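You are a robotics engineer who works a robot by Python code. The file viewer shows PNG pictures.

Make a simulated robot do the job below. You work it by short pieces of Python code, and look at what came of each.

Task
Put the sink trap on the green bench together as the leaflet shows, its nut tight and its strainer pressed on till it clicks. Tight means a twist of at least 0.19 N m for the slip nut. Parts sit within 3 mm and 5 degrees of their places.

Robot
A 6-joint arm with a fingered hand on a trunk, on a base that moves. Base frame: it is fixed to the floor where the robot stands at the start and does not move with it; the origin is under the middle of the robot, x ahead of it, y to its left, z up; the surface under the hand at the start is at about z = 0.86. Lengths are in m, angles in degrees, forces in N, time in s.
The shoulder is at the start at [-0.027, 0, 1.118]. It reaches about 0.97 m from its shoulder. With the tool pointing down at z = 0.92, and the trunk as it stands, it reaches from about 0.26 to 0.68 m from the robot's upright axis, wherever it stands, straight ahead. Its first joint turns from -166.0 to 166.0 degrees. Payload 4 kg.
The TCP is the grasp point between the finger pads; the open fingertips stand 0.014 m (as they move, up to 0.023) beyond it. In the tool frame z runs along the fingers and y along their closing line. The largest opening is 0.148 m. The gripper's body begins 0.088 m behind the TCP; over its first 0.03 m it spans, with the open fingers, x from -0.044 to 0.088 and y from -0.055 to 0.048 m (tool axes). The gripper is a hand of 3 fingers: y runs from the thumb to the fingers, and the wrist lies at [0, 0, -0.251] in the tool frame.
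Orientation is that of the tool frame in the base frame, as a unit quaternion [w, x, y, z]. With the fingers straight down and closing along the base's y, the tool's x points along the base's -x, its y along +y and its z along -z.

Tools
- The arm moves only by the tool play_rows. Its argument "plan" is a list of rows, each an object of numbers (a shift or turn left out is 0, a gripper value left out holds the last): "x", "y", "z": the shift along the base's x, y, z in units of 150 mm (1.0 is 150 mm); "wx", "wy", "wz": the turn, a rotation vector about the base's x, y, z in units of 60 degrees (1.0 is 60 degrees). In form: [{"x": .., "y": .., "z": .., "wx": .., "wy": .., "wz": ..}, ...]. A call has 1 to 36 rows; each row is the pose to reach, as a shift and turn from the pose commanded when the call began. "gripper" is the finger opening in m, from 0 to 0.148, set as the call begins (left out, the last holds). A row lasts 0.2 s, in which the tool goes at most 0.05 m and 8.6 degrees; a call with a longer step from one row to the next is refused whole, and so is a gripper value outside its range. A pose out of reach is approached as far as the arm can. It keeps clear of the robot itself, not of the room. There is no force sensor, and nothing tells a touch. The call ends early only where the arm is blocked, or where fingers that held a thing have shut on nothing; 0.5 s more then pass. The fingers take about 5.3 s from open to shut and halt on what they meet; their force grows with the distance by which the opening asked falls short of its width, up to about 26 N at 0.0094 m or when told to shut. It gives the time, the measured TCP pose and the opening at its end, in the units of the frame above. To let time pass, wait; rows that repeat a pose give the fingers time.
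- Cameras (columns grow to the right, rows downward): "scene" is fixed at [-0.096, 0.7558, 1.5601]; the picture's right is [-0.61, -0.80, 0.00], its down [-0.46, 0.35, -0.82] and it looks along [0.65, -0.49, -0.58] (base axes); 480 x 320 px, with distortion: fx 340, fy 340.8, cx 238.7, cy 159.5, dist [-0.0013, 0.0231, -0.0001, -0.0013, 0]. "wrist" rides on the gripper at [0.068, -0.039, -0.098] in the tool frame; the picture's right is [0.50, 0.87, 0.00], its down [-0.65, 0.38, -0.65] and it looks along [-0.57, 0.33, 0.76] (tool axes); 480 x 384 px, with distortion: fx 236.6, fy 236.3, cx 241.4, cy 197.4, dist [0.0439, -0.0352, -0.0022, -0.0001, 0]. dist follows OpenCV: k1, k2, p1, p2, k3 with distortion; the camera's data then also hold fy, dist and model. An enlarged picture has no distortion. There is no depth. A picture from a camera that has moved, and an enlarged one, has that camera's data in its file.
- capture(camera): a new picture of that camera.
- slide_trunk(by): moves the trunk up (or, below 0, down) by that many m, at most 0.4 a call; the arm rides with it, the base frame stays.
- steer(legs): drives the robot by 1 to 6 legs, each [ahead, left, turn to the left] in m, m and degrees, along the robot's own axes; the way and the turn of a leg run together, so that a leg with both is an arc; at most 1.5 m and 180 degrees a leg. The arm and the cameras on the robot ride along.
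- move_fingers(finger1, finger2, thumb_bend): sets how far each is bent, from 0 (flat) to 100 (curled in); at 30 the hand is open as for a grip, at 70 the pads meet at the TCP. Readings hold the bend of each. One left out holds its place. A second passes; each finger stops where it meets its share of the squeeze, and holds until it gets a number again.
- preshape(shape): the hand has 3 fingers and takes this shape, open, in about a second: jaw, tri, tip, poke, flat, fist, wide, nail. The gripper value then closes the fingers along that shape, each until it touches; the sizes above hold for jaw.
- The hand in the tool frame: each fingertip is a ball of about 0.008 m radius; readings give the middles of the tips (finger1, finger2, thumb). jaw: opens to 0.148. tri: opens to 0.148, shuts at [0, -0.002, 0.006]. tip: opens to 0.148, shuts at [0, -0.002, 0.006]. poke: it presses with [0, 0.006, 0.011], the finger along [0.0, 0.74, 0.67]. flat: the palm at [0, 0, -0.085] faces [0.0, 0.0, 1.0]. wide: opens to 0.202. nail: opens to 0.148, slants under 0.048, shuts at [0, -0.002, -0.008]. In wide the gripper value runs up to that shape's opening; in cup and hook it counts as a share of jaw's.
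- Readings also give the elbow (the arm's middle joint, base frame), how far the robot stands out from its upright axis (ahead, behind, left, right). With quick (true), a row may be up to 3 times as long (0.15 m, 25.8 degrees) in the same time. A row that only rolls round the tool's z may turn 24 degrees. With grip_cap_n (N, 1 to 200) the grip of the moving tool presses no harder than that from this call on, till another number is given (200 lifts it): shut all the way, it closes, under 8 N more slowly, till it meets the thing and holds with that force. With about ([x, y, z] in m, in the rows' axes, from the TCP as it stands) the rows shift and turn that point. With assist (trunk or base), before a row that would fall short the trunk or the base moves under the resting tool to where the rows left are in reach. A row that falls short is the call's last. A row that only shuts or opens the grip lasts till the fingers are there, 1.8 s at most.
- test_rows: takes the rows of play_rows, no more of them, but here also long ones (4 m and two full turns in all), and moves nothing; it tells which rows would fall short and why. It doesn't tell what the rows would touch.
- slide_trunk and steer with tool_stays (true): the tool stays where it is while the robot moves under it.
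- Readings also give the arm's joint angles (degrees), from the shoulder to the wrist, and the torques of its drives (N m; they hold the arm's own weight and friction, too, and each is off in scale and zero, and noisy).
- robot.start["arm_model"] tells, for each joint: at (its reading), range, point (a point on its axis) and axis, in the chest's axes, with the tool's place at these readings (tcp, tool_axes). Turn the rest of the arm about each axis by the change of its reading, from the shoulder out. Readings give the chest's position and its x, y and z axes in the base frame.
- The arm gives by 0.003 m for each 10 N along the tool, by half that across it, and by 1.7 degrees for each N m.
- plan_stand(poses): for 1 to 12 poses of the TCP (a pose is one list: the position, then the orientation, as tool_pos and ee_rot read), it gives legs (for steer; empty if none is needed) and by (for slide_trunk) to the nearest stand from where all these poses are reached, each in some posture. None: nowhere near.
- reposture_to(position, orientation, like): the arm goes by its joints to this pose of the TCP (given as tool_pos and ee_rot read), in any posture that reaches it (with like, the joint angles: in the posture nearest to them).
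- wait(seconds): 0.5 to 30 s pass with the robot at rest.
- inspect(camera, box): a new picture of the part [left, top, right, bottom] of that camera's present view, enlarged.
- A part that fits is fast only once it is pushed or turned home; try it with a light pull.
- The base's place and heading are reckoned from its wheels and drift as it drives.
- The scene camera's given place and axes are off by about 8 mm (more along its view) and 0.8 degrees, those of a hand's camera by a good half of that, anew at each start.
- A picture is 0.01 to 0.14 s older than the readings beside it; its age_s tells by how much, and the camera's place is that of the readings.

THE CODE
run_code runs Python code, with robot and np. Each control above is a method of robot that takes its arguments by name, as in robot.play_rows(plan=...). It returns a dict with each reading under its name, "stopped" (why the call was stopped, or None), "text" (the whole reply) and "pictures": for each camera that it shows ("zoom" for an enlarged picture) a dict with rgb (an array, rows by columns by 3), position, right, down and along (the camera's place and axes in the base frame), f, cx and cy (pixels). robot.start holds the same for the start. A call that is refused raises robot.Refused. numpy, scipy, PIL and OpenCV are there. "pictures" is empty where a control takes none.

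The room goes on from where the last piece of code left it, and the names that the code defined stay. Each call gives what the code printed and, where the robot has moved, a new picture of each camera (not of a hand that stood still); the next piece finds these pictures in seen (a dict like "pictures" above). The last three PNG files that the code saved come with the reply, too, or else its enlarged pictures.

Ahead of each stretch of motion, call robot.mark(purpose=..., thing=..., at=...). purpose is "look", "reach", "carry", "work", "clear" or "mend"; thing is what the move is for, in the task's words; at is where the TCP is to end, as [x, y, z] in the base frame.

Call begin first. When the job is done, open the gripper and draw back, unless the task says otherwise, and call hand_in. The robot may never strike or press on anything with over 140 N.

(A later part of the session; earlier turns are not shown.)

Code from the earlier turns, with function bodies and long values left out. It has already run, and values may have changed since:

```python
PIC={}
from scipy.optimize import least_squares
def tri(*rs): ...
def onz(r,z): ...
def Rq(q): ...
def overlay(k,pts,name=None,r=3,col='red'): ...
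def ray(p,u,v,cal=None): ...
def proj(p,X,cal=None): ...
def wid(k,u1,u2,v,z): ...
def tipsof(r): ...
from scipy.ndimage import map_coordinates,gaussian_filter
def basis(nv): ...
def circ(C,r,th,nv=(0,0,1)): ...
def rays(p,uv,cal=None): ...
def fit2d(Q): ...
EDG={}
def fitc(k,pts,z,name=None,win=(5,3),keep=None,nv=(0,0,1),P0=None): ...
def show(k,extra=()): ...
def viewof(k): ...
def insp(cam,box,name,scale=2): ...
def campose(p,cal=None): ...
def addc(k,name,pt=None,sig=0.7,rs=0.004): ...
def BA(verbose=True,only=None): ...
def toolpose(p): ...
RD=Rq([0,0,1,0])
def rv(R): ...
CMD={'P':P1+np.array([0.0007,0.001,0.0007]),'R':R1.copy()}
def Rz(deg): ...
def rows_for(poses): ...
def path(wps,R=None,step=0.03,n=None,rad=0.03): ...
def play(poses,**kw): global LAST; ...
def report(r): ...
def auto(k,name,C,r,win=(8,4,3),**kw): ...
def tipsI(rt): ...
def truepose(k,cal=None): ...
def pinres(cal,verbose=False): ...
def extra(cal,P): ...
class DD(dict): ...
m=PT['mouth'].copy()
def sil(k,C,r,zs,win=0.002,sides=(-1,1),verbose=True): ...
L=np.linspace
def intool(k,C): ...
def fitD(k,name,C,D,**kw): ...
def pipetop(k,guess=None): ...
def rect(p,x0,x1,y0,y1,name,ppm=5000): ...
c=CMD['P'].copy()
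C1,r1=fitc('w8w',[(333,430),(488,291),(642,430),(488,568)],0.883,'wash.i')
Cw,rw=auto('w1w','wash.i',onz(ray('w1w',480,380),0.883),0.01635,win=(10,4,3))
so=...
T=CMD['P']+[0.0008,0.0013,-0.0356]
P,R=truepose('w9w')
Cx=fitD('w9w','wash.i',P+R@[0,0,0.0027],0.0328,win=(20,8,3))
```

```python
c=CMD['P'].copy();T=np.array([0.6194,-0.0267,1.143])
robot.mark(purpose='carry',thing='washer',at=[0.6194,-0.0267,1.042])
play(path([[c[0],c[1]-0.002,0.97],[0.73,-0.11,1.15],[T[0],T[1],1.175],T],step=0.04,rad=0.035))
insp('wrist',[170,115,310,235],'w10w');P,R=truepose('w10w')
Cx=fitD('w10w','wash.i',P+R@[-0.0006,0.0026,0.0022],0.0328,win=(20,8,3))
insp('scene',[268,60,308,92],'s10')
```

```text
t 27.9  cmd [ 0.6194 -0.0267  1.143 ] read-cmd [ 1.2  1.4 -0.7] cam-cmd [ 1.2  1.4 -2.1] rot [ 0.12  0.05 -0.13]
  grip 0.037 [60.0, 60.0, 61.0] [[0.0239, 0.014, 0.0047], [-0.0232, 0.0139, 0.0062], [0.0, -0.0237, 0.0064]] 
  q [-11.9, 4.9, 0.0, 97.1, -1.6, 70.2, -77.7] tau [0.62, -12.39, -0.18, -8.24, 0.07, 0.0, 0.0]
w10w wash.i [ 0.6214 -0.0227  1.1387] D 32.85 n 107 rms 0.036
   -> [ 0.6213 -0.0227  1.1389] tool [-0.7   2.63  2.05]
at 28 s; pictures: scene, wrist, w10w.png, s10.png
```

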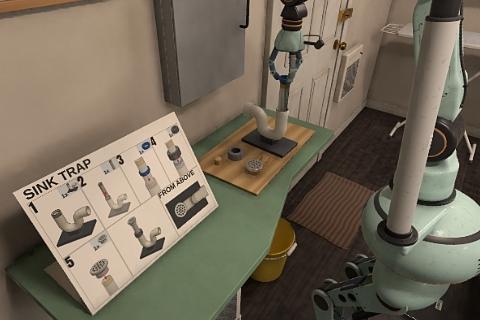

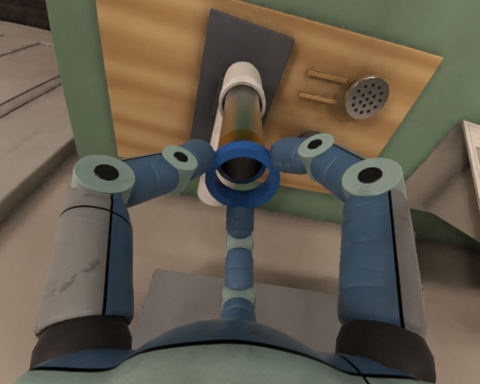

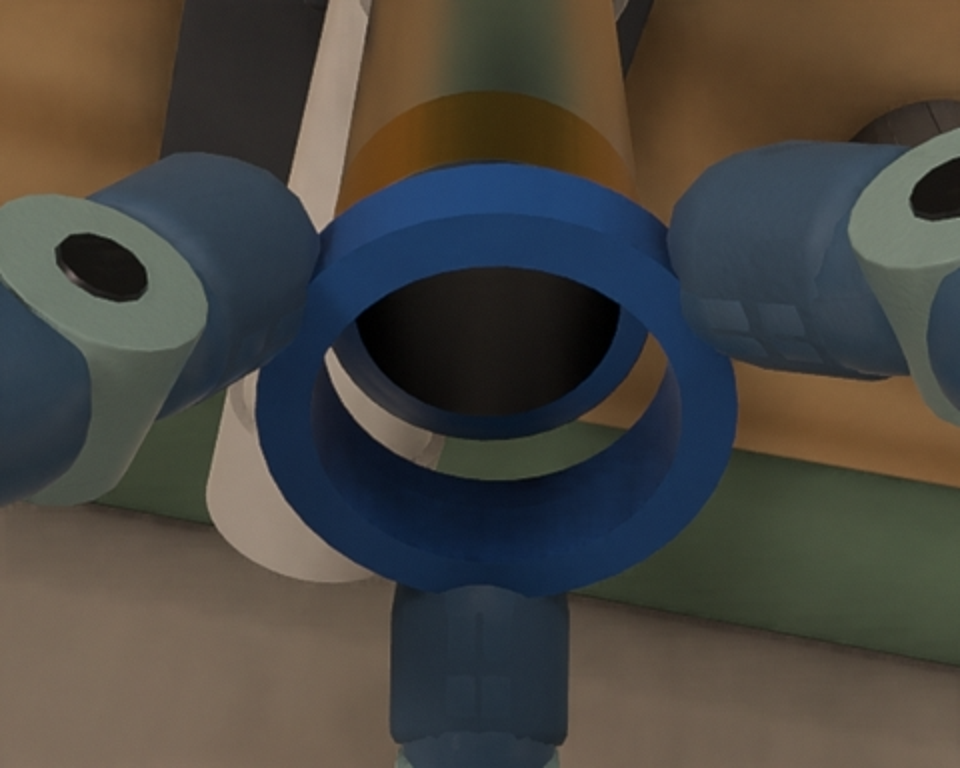

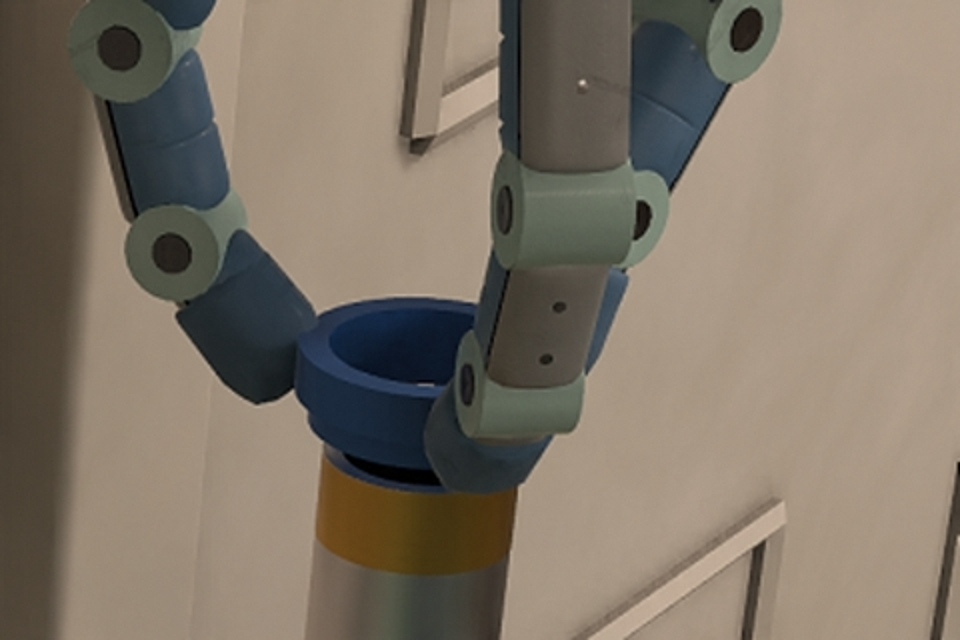

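```python
def fixD(k,name,C1,r1,D):
    o=campose(PIC[k])[0];C2=o+(C1-o)*D/2/r1;print('   ->',C2,'tool',intool(k,C2));return C2
C1,r1=fitc('w10w',[(340,345),(490,439),(640,345),(490,160)],1.1218,'pt.o',keep=lambda u,v:(v>345)|((v<166)&(abs(u-480)<30)),win=(3,2))
Cp=fixD('w10w','pt.o',C1,r1,0.0318)
C2,r2=fitc('w10w',[(358,325),(490,416),(618,325)],1.1218,'pt.i',keep=lambda u,v:(v>320))
C3,r3=fitc('w10w',[(352,170),(490,91),(628,172)],1.1218-0.0125,'band',keep=lambda u,v:(v<170))
a2,l2=sil('w10w',Cx,0.01588,L(1.095,1.105,8));b2,_=sil('w10w',Cx,0.0213,L(Cx[2]-0.0005,Cx[2],3))
a1,l1=sil('s10',m,0.01588,L(1.111,1.119,8));a1l,_=sil('s10',m,0.01588,L(1.111,1.119,8),sides=(-1,));b1,_=sil('s10',m,0.0213,L(1.1315,1.133,4),sides=(-1,))
Cs,rs_=fitc('s10',[(330,345),(400,308),(460,316),(400,382),(450,385)],1.139,'wash.i',keep=lambda u,v:u<455,win=(3,2))
Cs2,rs2=fitc('s10',[(335,307),(400,297),(465,303),(400,395),(310,368)],1.139,'wash.o',keep=lambda u,v:(u<470)&((v<320)|(u<435)),win=(3,2))
print('scene lat washer',(Cs-m)[:2]@l1*1000,(Cs2-m)[:2]@l1*1000)
print('pipe - washer (wrist)',(Cp-Cx)*1000,' lateral pair',np.linalg.solve([l1,l2],[a1l-b1,a2-b2])*1000)
show('w10w');show('s10')
```

```text
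w10w pt.o [ 0.6204 -0.0237  1.1218] D 30.97 n 36 rms 0.061
   -> [ 0.6223 -0.0226  1.1184] tool [-1.7   2.72 22.48]
w10w pt.i [ 0.6207 -0.0242  1.1218] D 25.66 n 84 rms 0.022
w10w band [ 0.62   -0.0246  1.1093] D 31.61 n 60 rms 0.020
w10w z 1.100 off 0.84 D 32.61 lat [ 0.4986 -0.8668]
w10w z 1.139 off -0.01 D 42.58 lat [ 0.4986 -0.8668]
s10 z 1.115 off -0.38 D 31.96 lat [-0.7354 -0.6777]
s10 z 1.115 off -0.48 D 32.23 lat [-0.7354 -0.6777]
s10 z 1.132 off -0.72 D 43.33 lat [-0.7354 -0.6777]
s10 wash.i [ 0.6225 -0.026   1.139 ] D 32.47 n 91 rms 0.090
s10 wash.o [ 0.6225 -0.0259  1.139 ] D 42.10 n 81 rms 0.110
scene lat washer -0.7776028789175395 -0.8389819048631858
pipe - washer (wrist) [  0.9778   0.1305 -20.4289]  lateral pair [ 0.3712 -0.7717]
at 28 s; pictures: w10w_o.png, s10_o.png
```

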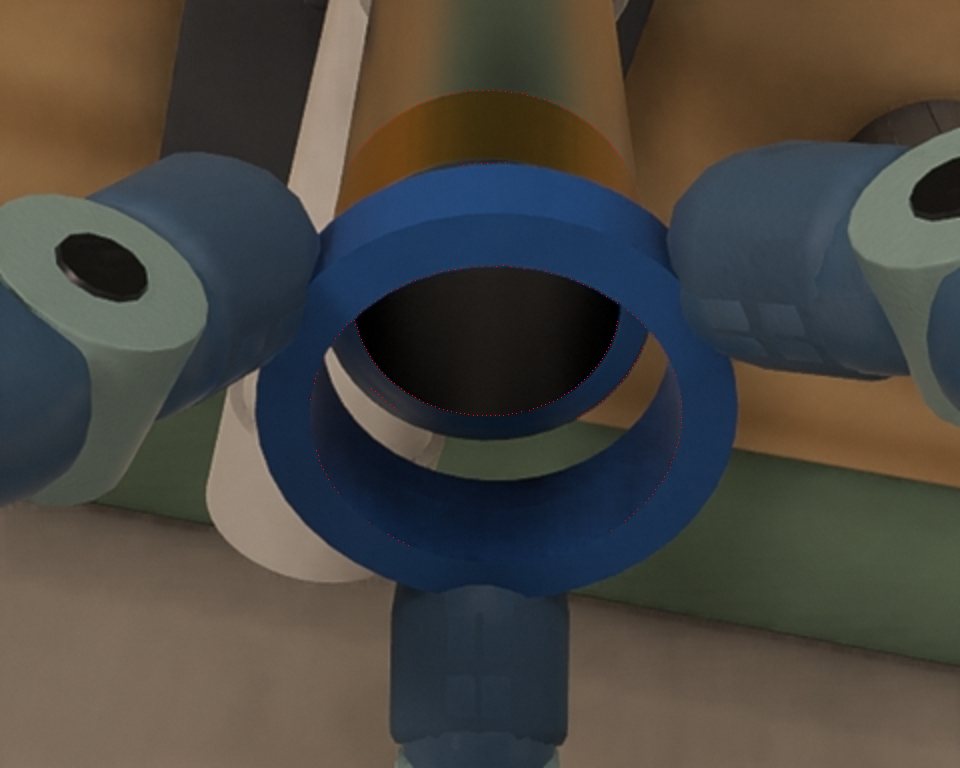

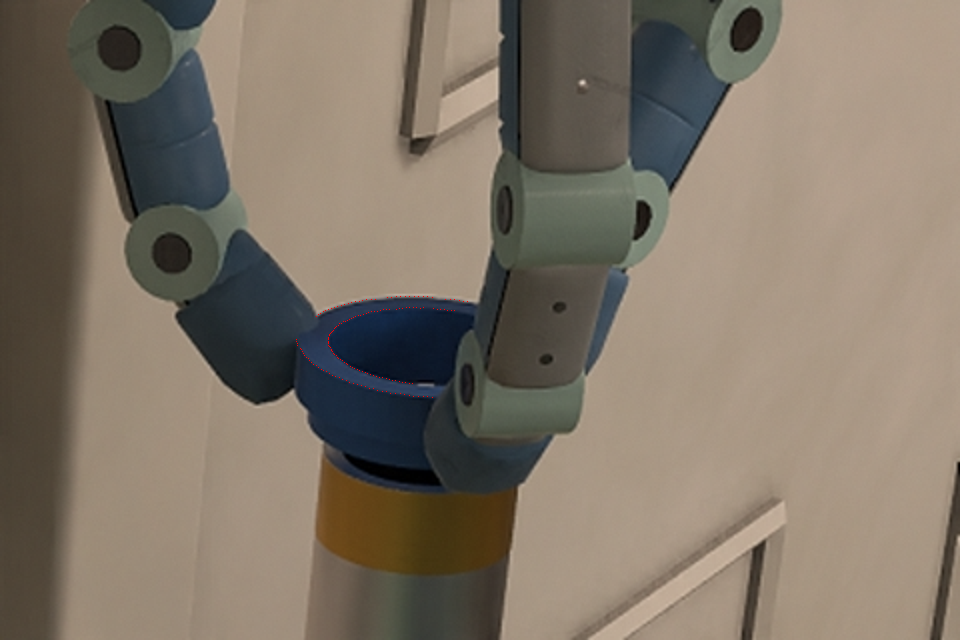

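```python
play(path([CMD['P']+[0.0004,-0.0009,-0.004]],n=2))
def ringcheck(kw,ks,toolC,D,box=[268,60,308,92],ku=455):
    insp('wrist',[170,115,310,235],kw);P,R=truepose(kw)
    Cx=fitD(kw,'ring.i',P+R@toolC,D,win=(8,4,3))
    a2,l2=sil(kw,Cx,0.01588,L(1.095,1.102,8))
    insp('scene',box,ks);a1,l1=sil(ks,m,0.01588,L(1.100,1.107,8))
    o,d=ray(ks,*proj(ks,Cx));return Cx,a1,l1,a2,l2
Cx,a1,l1,a2,l2=ringcheck('w11w','s11',np.array([-0.0007,0.00263,0.00205]),0.0328)
b1,_=sil('s11',m,0.0213,L(1.129,1.131,4),sides=(-1,))
Cs,_=auto('s11','wash.i',np.array([0.6229,-0.0269,1.135]),0.0163,keep=lambda u,v:u<455,win=(6,3,2));print((Cs-m)[:2]@l1*1000)
print(np.linalg.solve([l1,l2],[a1-b1,a2])*1000)
```

```text
t 28.6  cmd [ 0.6198 -0.0276  1.139 ] read-cmd [ 1.6 -0.9  0.9] cam-cmd [ 1.7 -0.4 -0.5] rot [ 0.04  0.19 -0.13]
  grip 0.037 [60.0, 60.0, 61.0] [[0.0239, 0.014, 0.0047], [-0.0232, 0.0139, 0.0062], [0.0, -0.0237, 0.0064]] 
  q [-11.7, 5.0, 0.0, 97.4, -1.5, 69.7, -78.0] tau [0.48, -11.66, -0.62, -7.57, -0.01, -0.06, 0.05]
w11w ring.i [ 0.6222 -0.0254  1.1364] D 32.74 n 121 rms 0.035
   -> [ 0.6223 -0.0253  1.1363] tool [-0.83  2.69  2.24]
w11w z 1.099 off 0.96 D 29.63 lat [ 0.4983 -0.867 ]
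s11 z 1.104 off -0.41 D 31.68 lat [-0.7354 -0.6777]
s11 z 1.130 off -0.00 D 42.60 lat [-0.7354 -0.6777]
s11 wash.i [ 0.6245 -0.0293  1.135 ] D 32.44 n 80 rms 0.052
-0.03924827094207326
[ 1.031 -0.51 ]
at 29 s; pictures: scene, wrist, w11w.png, s11.png
```

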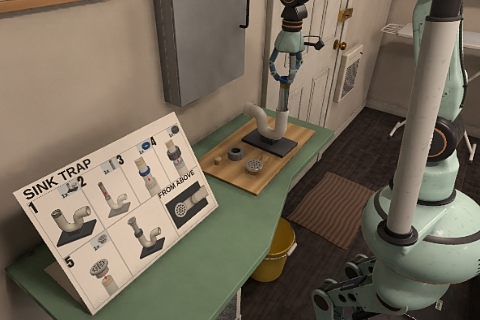

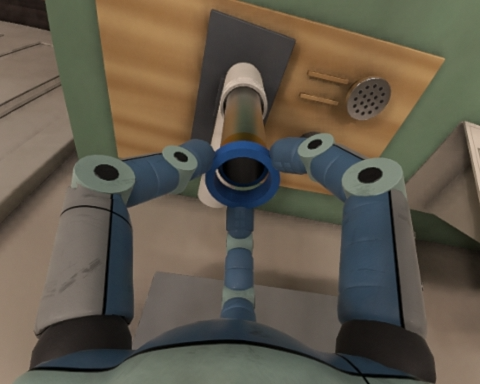

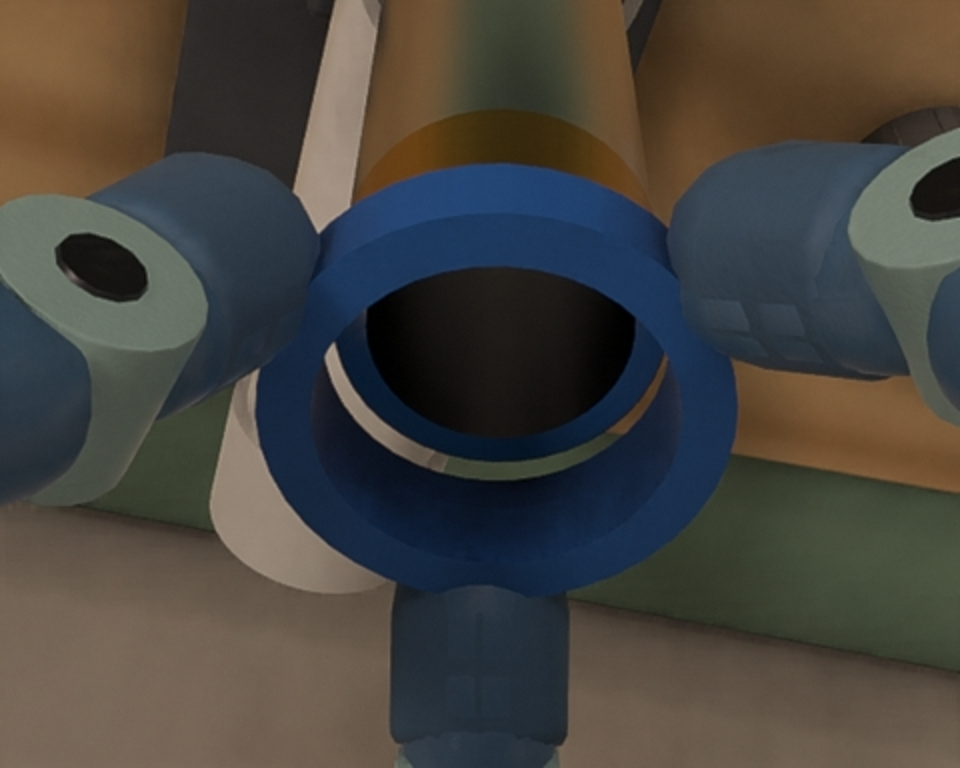

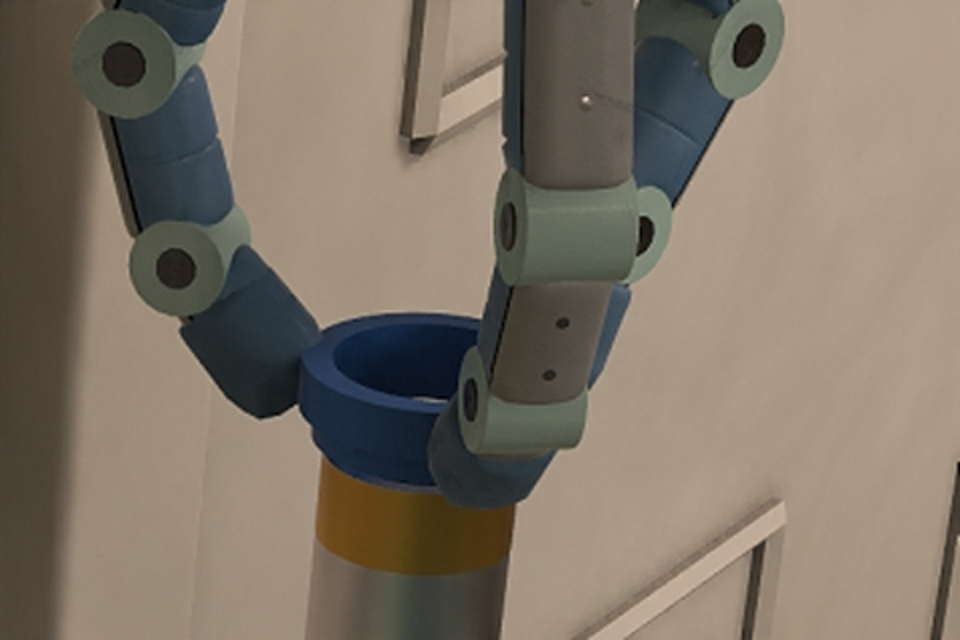

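```python
C2,r2=fitc('w11w',[(367,330),(500,436),(635,330)],1.1218,'pt.i',keep=lambda u,v:(v>325))
Cp=fixD('w11w','pt.i',C2,r2,0.0255)
C3,r3=fitc('w11w',[(335,385),(400,457),(500,480),(600,455),(660,385)],Cx[2]-0.0124,'wb',keep=lambda u,v:(v>385),win=(3,2))
a2=(Cp-C3)[:2]@l2;print(a2*1000,(Cp-Cx)[:2]@l2*1000,(Cp-C3)*1000)
e=np.linalg.solve([l1,l2],[a1-b1,a2]);print(e*1000)
```

```text
w11w pt.i [ 0.6216 -0.0253  1.1218] D 25.77 n 91 rms 0.018
   -> [ 0.6209 -0.0257  1.1231] tool [ 0.56  2.26 15.41]
w11w wb [ 0.622  -0.0255  1.1239] D 33.07 n 70 rms 0.019
-0.3818658341795192 -0.35489061399922267 [-1.1246 -0.2059 -0.7656]
[0.1014 0.4987]
at 29 s; pictures: none, as the robot has not moved
```

```python
c=CMD['P']+[0.0,0.0004,0]
play([(c+[0,0,dz],RD) for dz in (-0.0005,-0.002,-0.004,-0.006,-0.008)])
insp('wrist',[170,115,310,235],'w12w');P,R=truepose('w12w')
Cx=fitD('w12w','wash.i',P+R@[-0.0007,0.0026,0.0021],0.0328,win=(12,6,3))
insp('scene',[268,60,308,92],'s12')
```

```text
t 30.0  cmd [ 0.6198 -0.0272  1.131 ] read-cmd [ 1.5  0.  -0.4] cam-cmd [ 0.5  0.1 -0.3] rot [ 0.22  0.09 -0.1 ]
  grip 0.0376 [60.0, 60.0, 61.0] [[0.0241, 0.0127, 0.0044], [-0.0222, 0.0136, 0.0056], [0.0, -0.0237, 0.0064]] 
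  q [-11.7, 5.2, 0.0, 98.6, -1.5, 68.3, -77.9] tau [0.03, -11.98, -0.58, -8.46, -0.03, 0.11, 0.08]
w12w wash.i [ 0.6209 -0.0245  1.1286] D 33.11 n 145 rms 0.071
   -> [ 0.6203 -0.0248  1.1296] tool [0.03 2.3  1.11]
at 30 s; pictures: scene, wrist, w12w.png, s12.png
```

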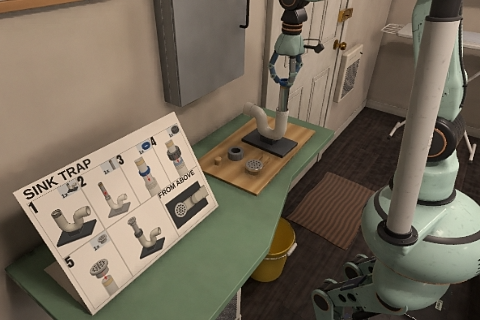

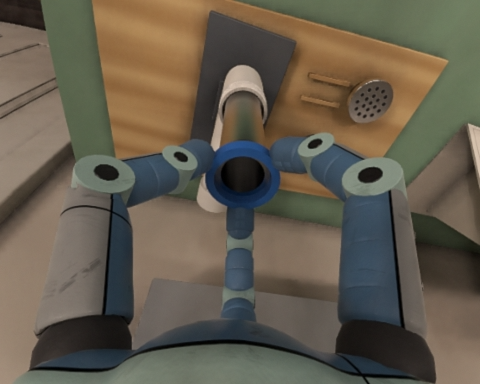

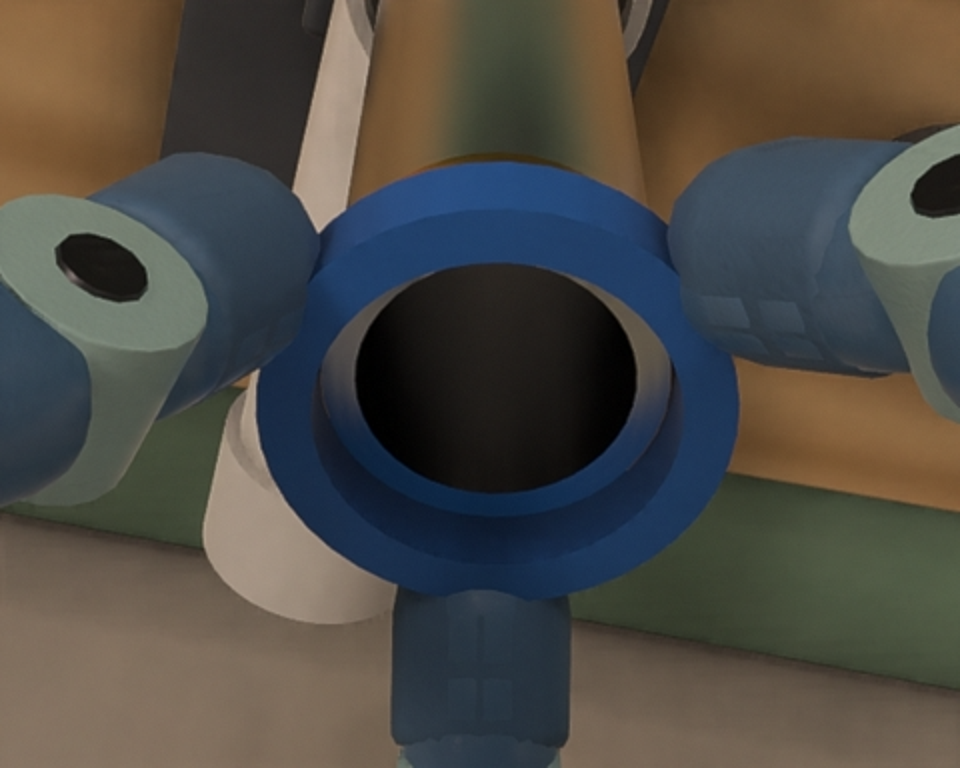

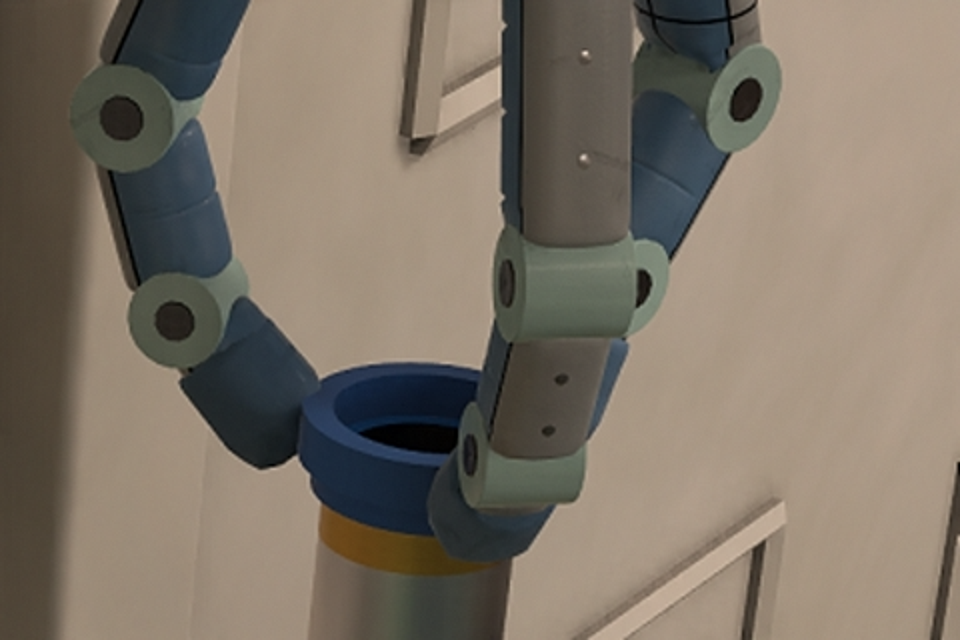

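```python
T=CMD['P'].copy();T[2]=1.043;T[0]+=0.0002;T[1]+=0.0002
play(path([T],n=12))
insp('wrist',[170,115,310,235],'w13w');insp('scene',[258,62,312,118],'s13')
```

```text
t 32.9  cmd [ 0.62  -0.027  1.043] read-cmd [ 0.2 -0.9 -0.2] cam-cmd [-0.7 -0.1 -1.2] rot [ 0.19  0.04 -0.12]
  grip 0.0376 [60.0, 60.0, 61.0] [[0.0241, 0.0127, 0.0044], [-0.0228, 0.0147, 0.0043], [-0.0006, -0.0241, 0.0048]] 
  q [-11.3, 10.3, 0.0, 107.1, -1.7, 54.8, -77.9] tau [0.11, -12.81, -0.5, -7.22, -0.02, 0.04, 0.05]
at 33 s; pictures: scene, wrist, w13w.png, s13.png
```

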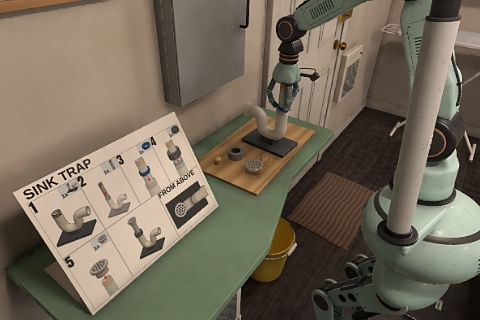

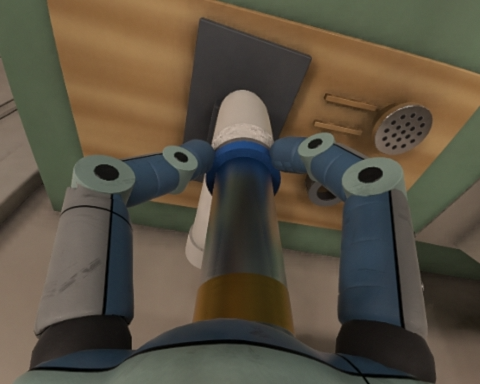

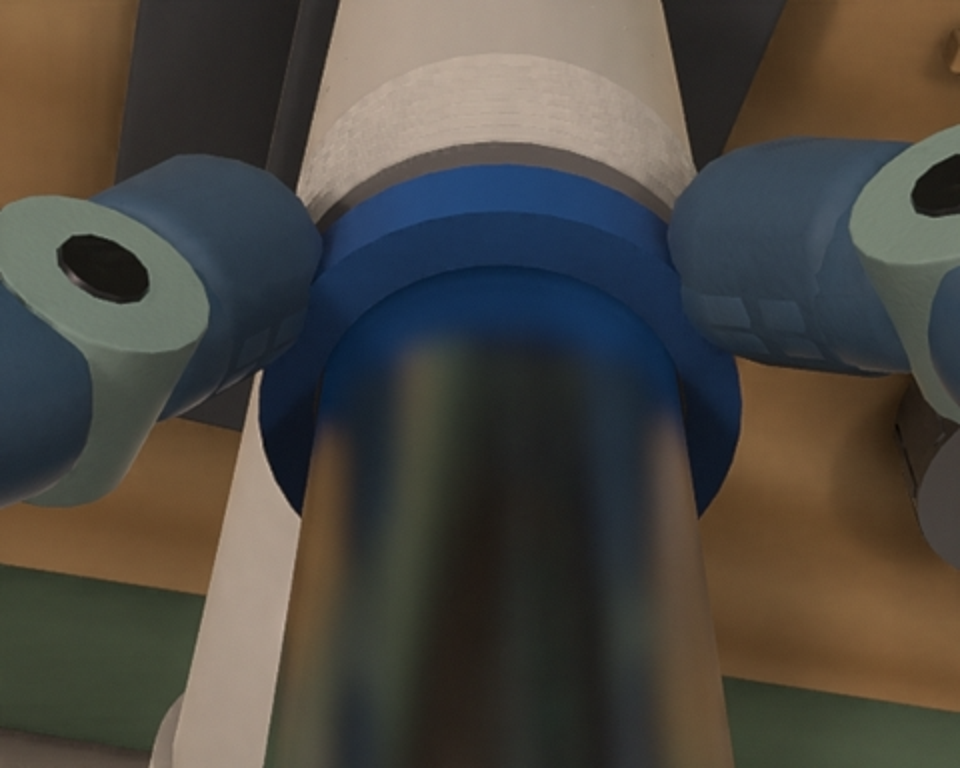

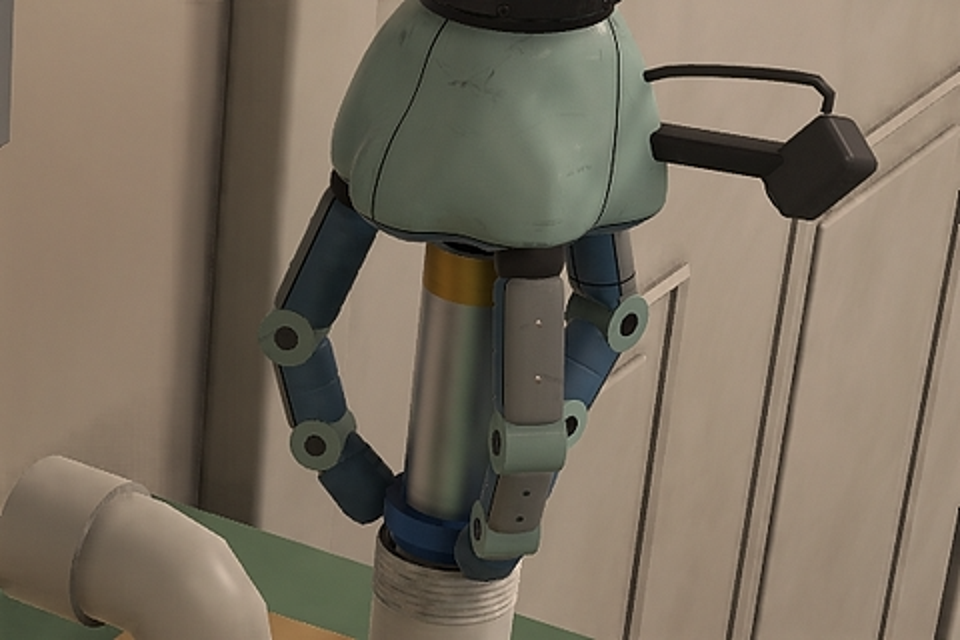

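```python
T=CMD['P'].copy();T[2]=1.035
robot.mark(purpose='work',thing='washer',at=T.tolist())
play(path([T],n=4))
insp('wrist',[170,115,310,235],'w14w');insp('scene',[262,88,302,118],'s14')
```

```text
t 34.1  cmd [ 0.62  -0.027  1.035] read-cmd [-0.2 -0.2  2.6] cam-cmd [ 0.2 -0.1  2.9] rot [ 0.26  0.12 -0.13]
  grip 0.0385 [60.0, 60.0, 61.0] [[0.0234, 0.0137, 0.0052], [-0.0232, 0.0149, 0.0046], [-0.0006, -0.0241, 0.0048]] 
  q [-11.3, 10.7, 0.0, 107.3, -1.6, 54.1, -77.9] tau [0.05, -9.14, -0.17, -4.43, 0.16, -0.08, 0.06]
at 34 s; pictures: scene, wrist, w14w.png, s14.png
```

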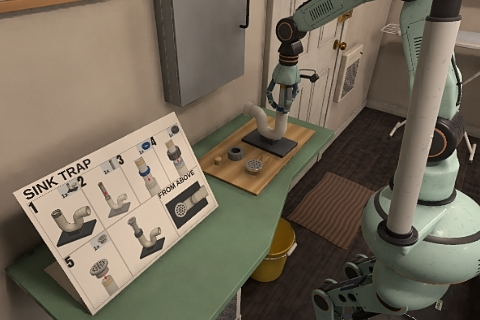

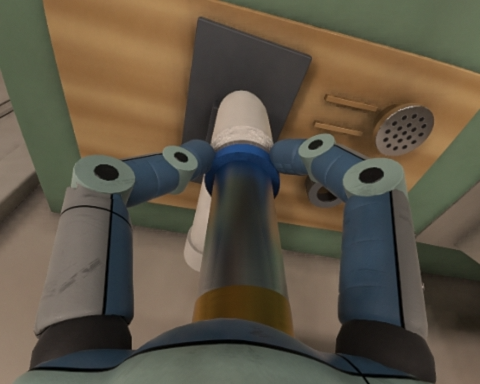

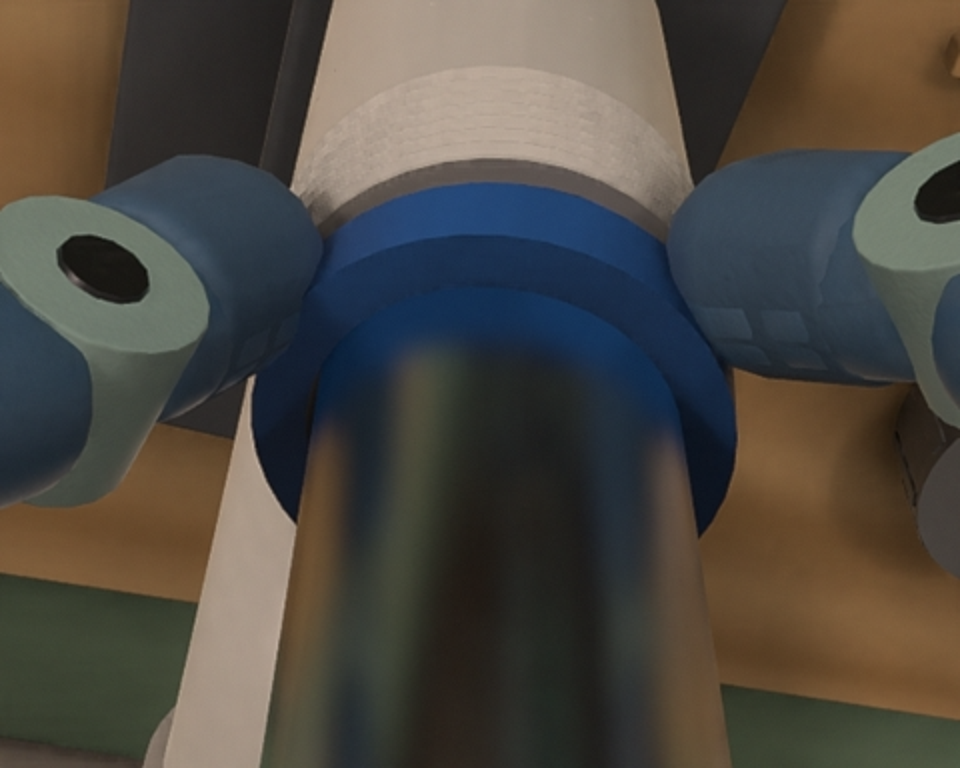

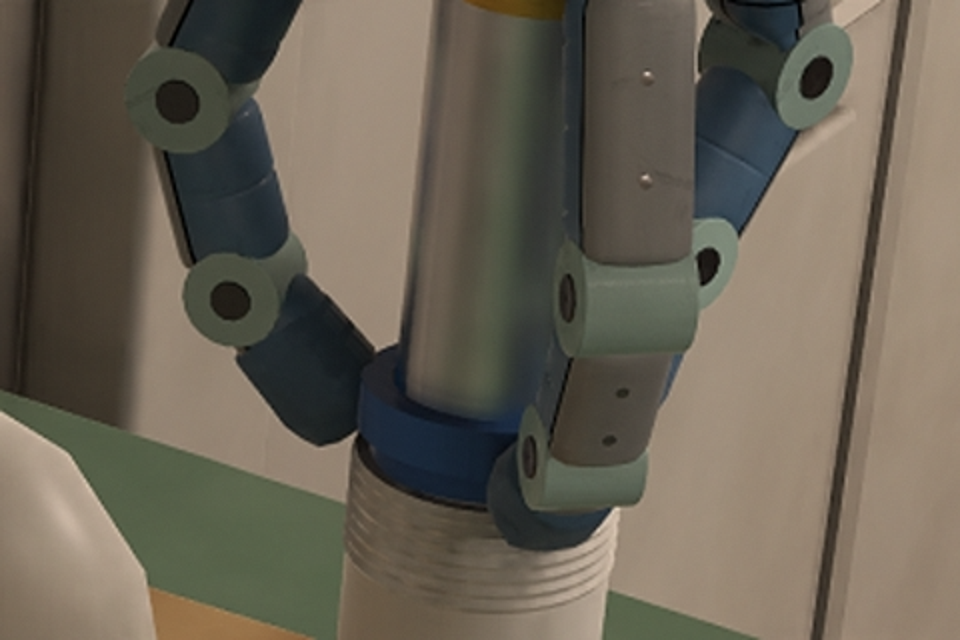

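```python
insp('scene',[272,98,296,114],'s14b')
for z in np.arange(1.026,1.042,0.002): sil('s14b',m,0.0200,L(z,z+0.0005,2),sides=(-1,),win=0.004)
print(toolpose('w14w')[0])
Cm,rm=fitc('w14w',[(320,222),(400,174),(490,159),(580,174),(660,228)],1.0273,'mouth.o',keep=lambda u,v:(v<225),win=(3,2))
Ca,ra=fitc('w14w',[(330,238),(400,199),(490,183),(580,199),(660,245)],1.0323,'ring.b',keep=lambda u,v:(v<235),win=(3,2))
Cb,rb=fitc('w14w',[(325,288),(400,249),(490,235),(580,249),(665,298)],1.0403,'ring.t',keep=lambda u,v:(v<285),win=(3,2))
show('s14b',[circ(m,0.01885,L(0,6.28,60)),circ(m,0.0217,L(0,6.28,60))])
```

```text
s14b z 1.026 off -1.70 D 41.70 lat [-0.7354 -0.6777]
s14b z 1.028 off -1.05 D 41.05 lat [-0.7354 -0.6777]
s14b z 1.030 off -1.15 D 41.15 lat [-0.7354 -0.6777]
s14b z 1.032 off -1.30 D 41.30 lat [-0.7354 -0.6777]
s14b z 1.034 off -1.35 D 41.35 lat [-0.7354 -0.6777]
s14b z 1.036 off -1.20 D 41.20 lat [-0.7354 -0.6777]
s14b z 1.038 off -1.30 D 41.30 lat [-0.7354 -0.6777]
s14b z 1.040 off -1.05 D 41.05 lat [-0.7354 -0.6777]
s14b z 1.042 off 0.40 D 39.60 lat [-0.7354 -0.6777]
[ 0.6202 -0.0271  1.0379]
w14w mouth.o [ 0.6206 -0.025   1.0273] D 42.26 n 45 rms 0.026
w14w ring.b [ 0.6201 -0.0255  1.0323] D 41.65 n 40 rms 0.029
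w14w ring.t [ 0.621  -0.026   1.0403] D 42.41 n 33 rms 0.027
at 34 s; pictures: s14b.png, s14b_o.png
```

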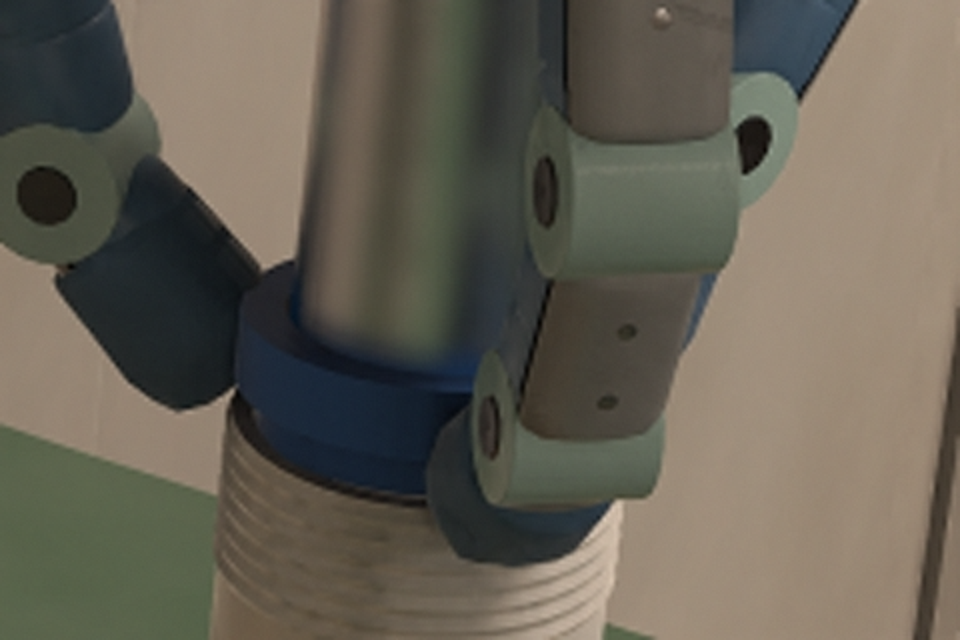

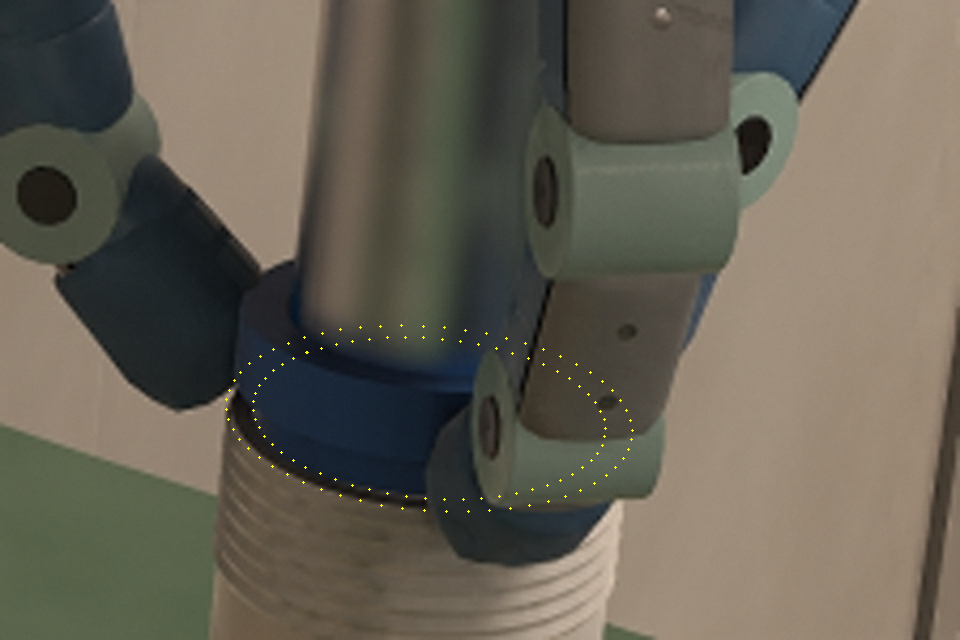

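```python
mm=np.array([0.6206,-0.025,1.0273])
for k in ['w13w','w14w']:
    sil(k,mm,0.0212,L(0.995,1.003,8));sil(k,mm,0.0217,L(1.011,1.014,8))
    sil(k,mm,0.01588,L(1.062,1.068,8));sil(k,mm,0.01588,L(1.072,1.078,8))
Cb,rb=fitc('w14w',[(252,400),(290,515),(400,249),(490,235),(580,249),(737,430),(705,528)],1.0403,'ring.t',keep=lambda u,v:(v<285)|((v>380)&(v<515)),win=(4,3,2));print((Cb-mm)[:2]@l2*1000)
Cb,rb=fitc('w13w',[(259,400),(295,508),(400,227),(495,212),(580,225),(742,410),(705,508)],1.0403,'ring.t',keep=lambda u,v:(v<265)|((v>380)&(v<505)),win=(4,3,2));print((Cb-mm)[:2]@l2*1000)
show('w14w')
```

```text
w13w z 0.999 off -0.76 D 42.88 lat [ 0.4919 -0.8706]
w13w z 1.012 off 0.64 D 43.23 lat [ 0.4919 -0.8706]
w13w z 1.065 off -1.04 D 32.11 lat [ 0.4919 -0.8706]
w13w z 1.075 off -1.07 D 32.16 lat [ 0.4919 -0.8706]
w14w z 0.999 off 0.21 D 42.60 lat [ 0.4983 -0.867 ]
w14w z 1.012 off 0.16 D 40.00 lat [ 0.4983 -0.867 ]
w14w z 1.065 off -0.37 D 31.88 lat [ 0.4983 -0.867 ]
w14w z 1.075 off -0.36 D 31.91 lat [ 0.4983 -0.867 ]
w14w ring.t [ 0.6205 -0.025   1.0403] D 41.94 n 31 rms 0.082
-0.0747719506876901
w13w ring.t [ 0.6195 -0.0245  1.0403] D 42.51 n 68 rms 0.035
-1.0448373319276105
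at 34 s; pictures: w14w_o.png
```

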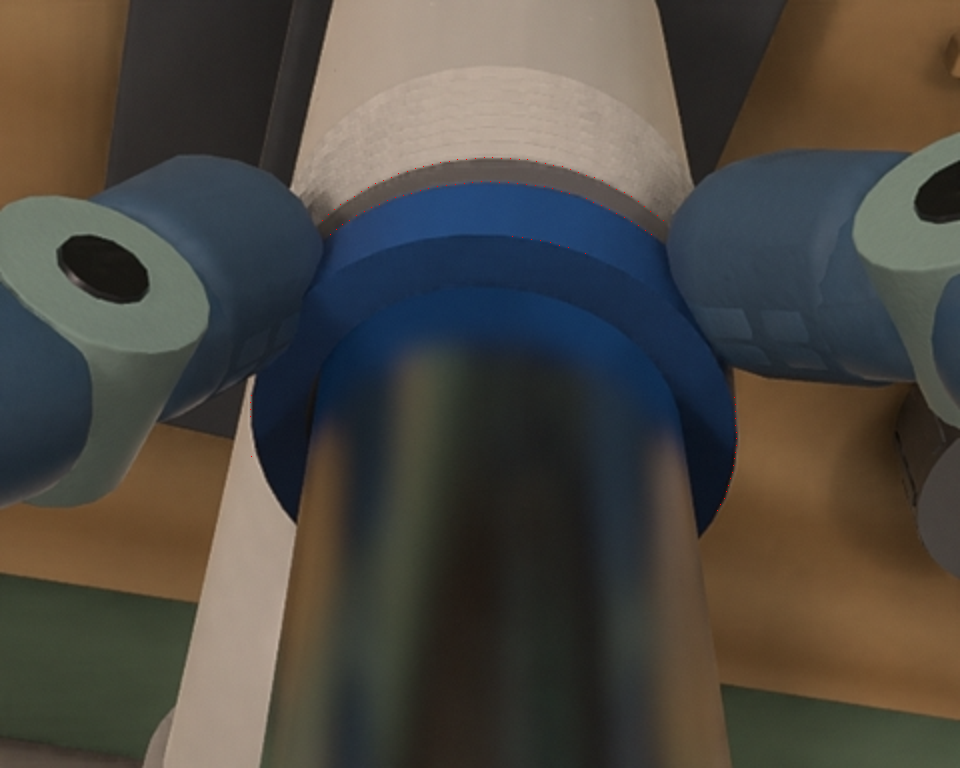

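```python
c=CMD['P'].copy();T=np.array([c[0]+0.0002,-0.0248,1.056])
robot.mark(purpose='clear',thing='washer',at=T.tolist())
play([(c,RD)],gripper=0.052)
play(path([[c[0],c[1],1.045],T],n=4,rad=0.005))
insp('wrist',[180,90,300,210],'w15w');insp('scene',[272,98,296,114],'s15b')
```

```text
t 35.0  cmd [ 0.62  -0.027  1.035] read-cmd [0.1 0.5 0.7] cam-cmd [-0.5  0.6 -0.7] rot [ 0.19 -0.05 -0.08]
  grip 0.0536 [56.0, 56.0, 56.0] [[0.0306, 0.017, 0.0061], [-0.0291, 0.017, 0.0058], [0.0, -0.0336, 0.0065]] 
  q [-11.4, 10.9, 0.0, 107.6, -1.7, 53.7, -77.7] tau [-0.07, -13.89, -0.17, -7.35, -0.09, 0.02, 0.08]
t 36.1  cmd [ 0.6202 -0.0248  1.056 ] read-cmd [-0.3 -1.4  0.3] cam-cmd [-0.1 -0.8 -0.4] rot [ 0.19 -0.01 -0.05]
  grip 0.0531 [56.0, 56.0, 55.0] [[0.0286, 0.0173, 0.0061], [-0.0291, 0.017, 0.0058], [0.0, -0.0336, 0.0065]] 
  q [-11.6, 9.3, 0.0, 106.0, -1.7, 56.9, -77.6] tau [0.2, -12.87, -0.1, -7.71, 0.03, -0.01, 0.0]
at 36 s; pictures: scene, wrist, w15w.png, s15b.png
```

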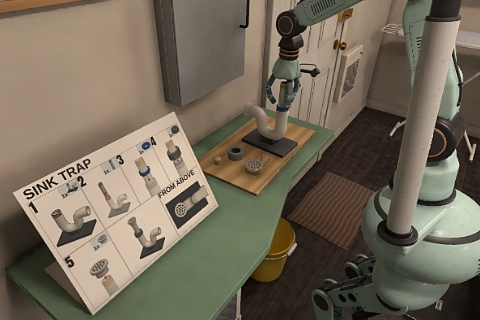

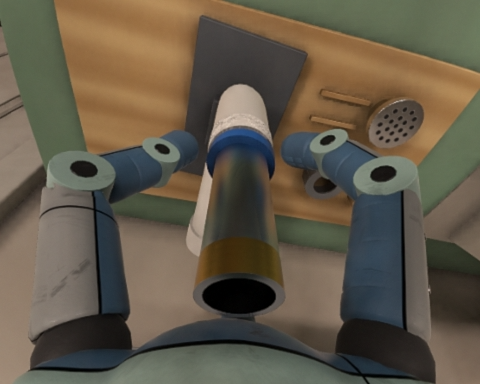

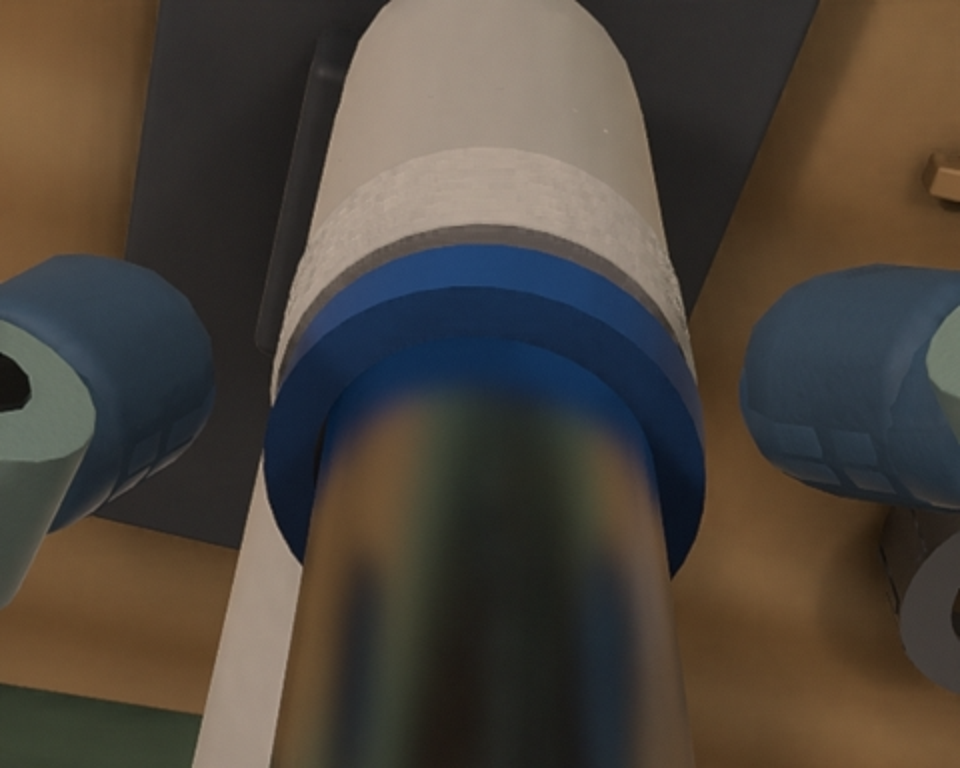

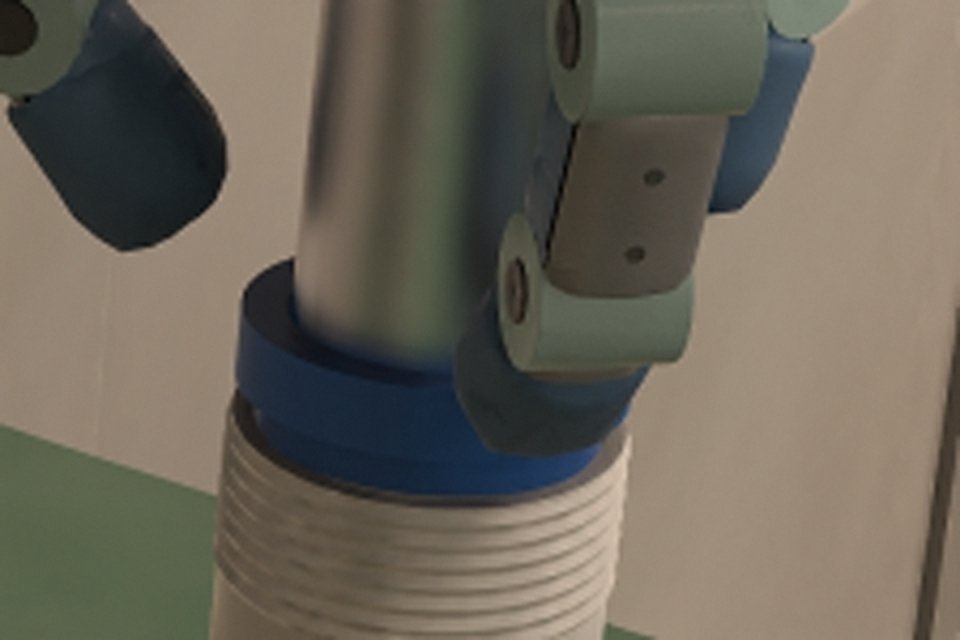

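```python
def fit3d(k,name,C,r,nv=(0,0,1),keep=None,wins=((10,6),(4,3),(3,2))):
    nv=np.array(nv,float)
    for w in wins:
        import io,contextlib
        with contextlib.redirect_stdout(io.StringIO()):
            E=edges(k,C,r,nv,w[0],keep)
        o,d=rays(k,E)
        def f(x):
            n_=np.array([x[3],x[4],1]);n_/=np.linalg.norm(n_);X=o+d*(((x[:3]-o)@n_)/(d@n_))[:,None]
            return np.linalg.norm(X-x[:3],axis=1)-r
        so=least_squares(f,np.r_[C,nv[:2]/nv[2]],loss='cauchy',f_scale=1e-4,x_scale=[1e-3]*3+[0.02]*2);C=so.x[:3];nv=np.array([so.x[3],so.x[4],1])
    good=abs(so.fun)<2e-4;EDG[(k,name)]=dict(E=E[good],C=C,r=r,nv=nv)
    print(k,name,C,'lean deg',np.degrees(nv[:2]).round(2),'n',good.sum(),len(E),'rms %.3f'%(1000*so.fun[good].std()));return C,nv
def edges(k,C,r,nv,w,keep=None):
    p=PIC[k];s=p['scale'];img=np.stack([gaussian_filter(p['rgb'][...,i].astype(float),0.7) for i in range(3)])
    th=np.linspace(0,2*np.pi,240,endpoint=False)
    uv=proj(p,circ(C,r,th,nv));t=np.roll(uv,-1,0)-np.roll(uv,1,0);t/=np.linalg.norm(t,axis=1)[:,None];nr=np.c_[t[:,1],-t[:,0]]
    ss=np.arange(-w-1,w+1.01,0.25);G=(uv[:,None]+nr[:,None]*ss[None,:,None]+0.5)/s-0.5
    I=np.stack([map_coordinates(img[i],[G[...,1],G[...,0]],order=3,mode='nearest') for i in range(3)])
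    g=np.linalg.norm(I[:,:,8:]-I[:,:,:-8],axis=0);sc=ss[4:-4];j=g.argmax(1);gm=g.max(1)
    E=uv+nr*sc[j][:,None];H,W=p['rgb'].shape[:2]
    ok=(j>0)&(j<len(sc)-1)&(gm>4)&(E[:,0]>4)&(E[:,1]>4)&(E[:,0]<W*s-4)&(E[:,1]<H*s-4)
    if keep: ok&=keep(E[:,0],E[:,1])
    return E[ok]
Cb,rb=fitc('w15w',[(265,460),(300,560),(350,330),(480,287),(620,340),(705,470),(678,570)],1.0403,'ring.t',keep=lambda u,v:(v<560),win=(4,3,2))
Cb,nb=fit3d('w15w','ring.t',Cb,0.0213,keep=lambda u,v:(v<560))
Cm,rm=fitc('w15w',[(285,350),(350,265),(480,225),(620,270),(680,350)],1.0273,'mouth.o',keep=lambda u,v:(v<370),win=(3,2))
sil('w15w',Cm,0.0212,L(0.98,1.003,8));sil('w15w',Cm,0.0217,L(1.014,1.022,8));sil('w15w',Cm,0.01588,L(1.052,1.062,8))
insp('wrist',[180,225,300,335],'w15t');Cp=fitD('w15t','pt.i',np.array([0.62,-0.0245,1.1218]),0.0255,win=(25,10,4))
print('washer - mouth',(Cb-Cm)*1000,'pipe top - mouth',(Cp-Cm)*1000)
insp('scene',[262,76,306,116],'s15');sil('s15',m,0.01588,L(1.046,1.05,8),sides=(-1,));sil('s15',m,0.01588,L(1.10,1.107,8),sides=(-1,));sil('s15',m,0.0217,L(1.015,1.025,8))
show('w15w')
```

```text
w15w ring.t [ 0.621  -0.0243  1.0403] D 41.78 n 43 rms 0.042
w15w ring.t [ 0.6217 -0.0241  1.0377] lean deg [ 3.46 -3.31] n 150 151 rms 0.033
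w15w mouth.o [ 0.6207 -0.0246  1.0273] D 42.01 n 72 rms 0.023
w15w z 0.991 off 0.04 D 42.23 lat [ 0.4854 -0.8743]
w15w z 1.018 off 0.03 D 43.35 lat [ 0.4854 -0.8743]
w15w z 1.057 off -0.45 D 31.88 lat [ 0.4854 -0.8743]
w15t pt.i [ 0.6202 -0.0244  1.1218] D 25.64 n 175 rms 0.019
   -> [ 0.6198 -0.0246  1.122 ] tool [  0.21   1.25 -66.37]
washer - mouth [ 0.9992  0.5076 10.432 ] pipe top - mouth [-0.9133  0.0002 94.7103]
s15 z 1.048 off -0.13 D 31.88 lat [-0.7354 -0.6777]
s15 z 1.104 off 0.02 D 31.73 lat [-0.7354 -0.6777]
s15 z 1.020 off -0.21 D 43.23 lat [-0.7354 -0.6777]
at 36 s; pictures: w15t.png, s15.png, w15w_o.png
```

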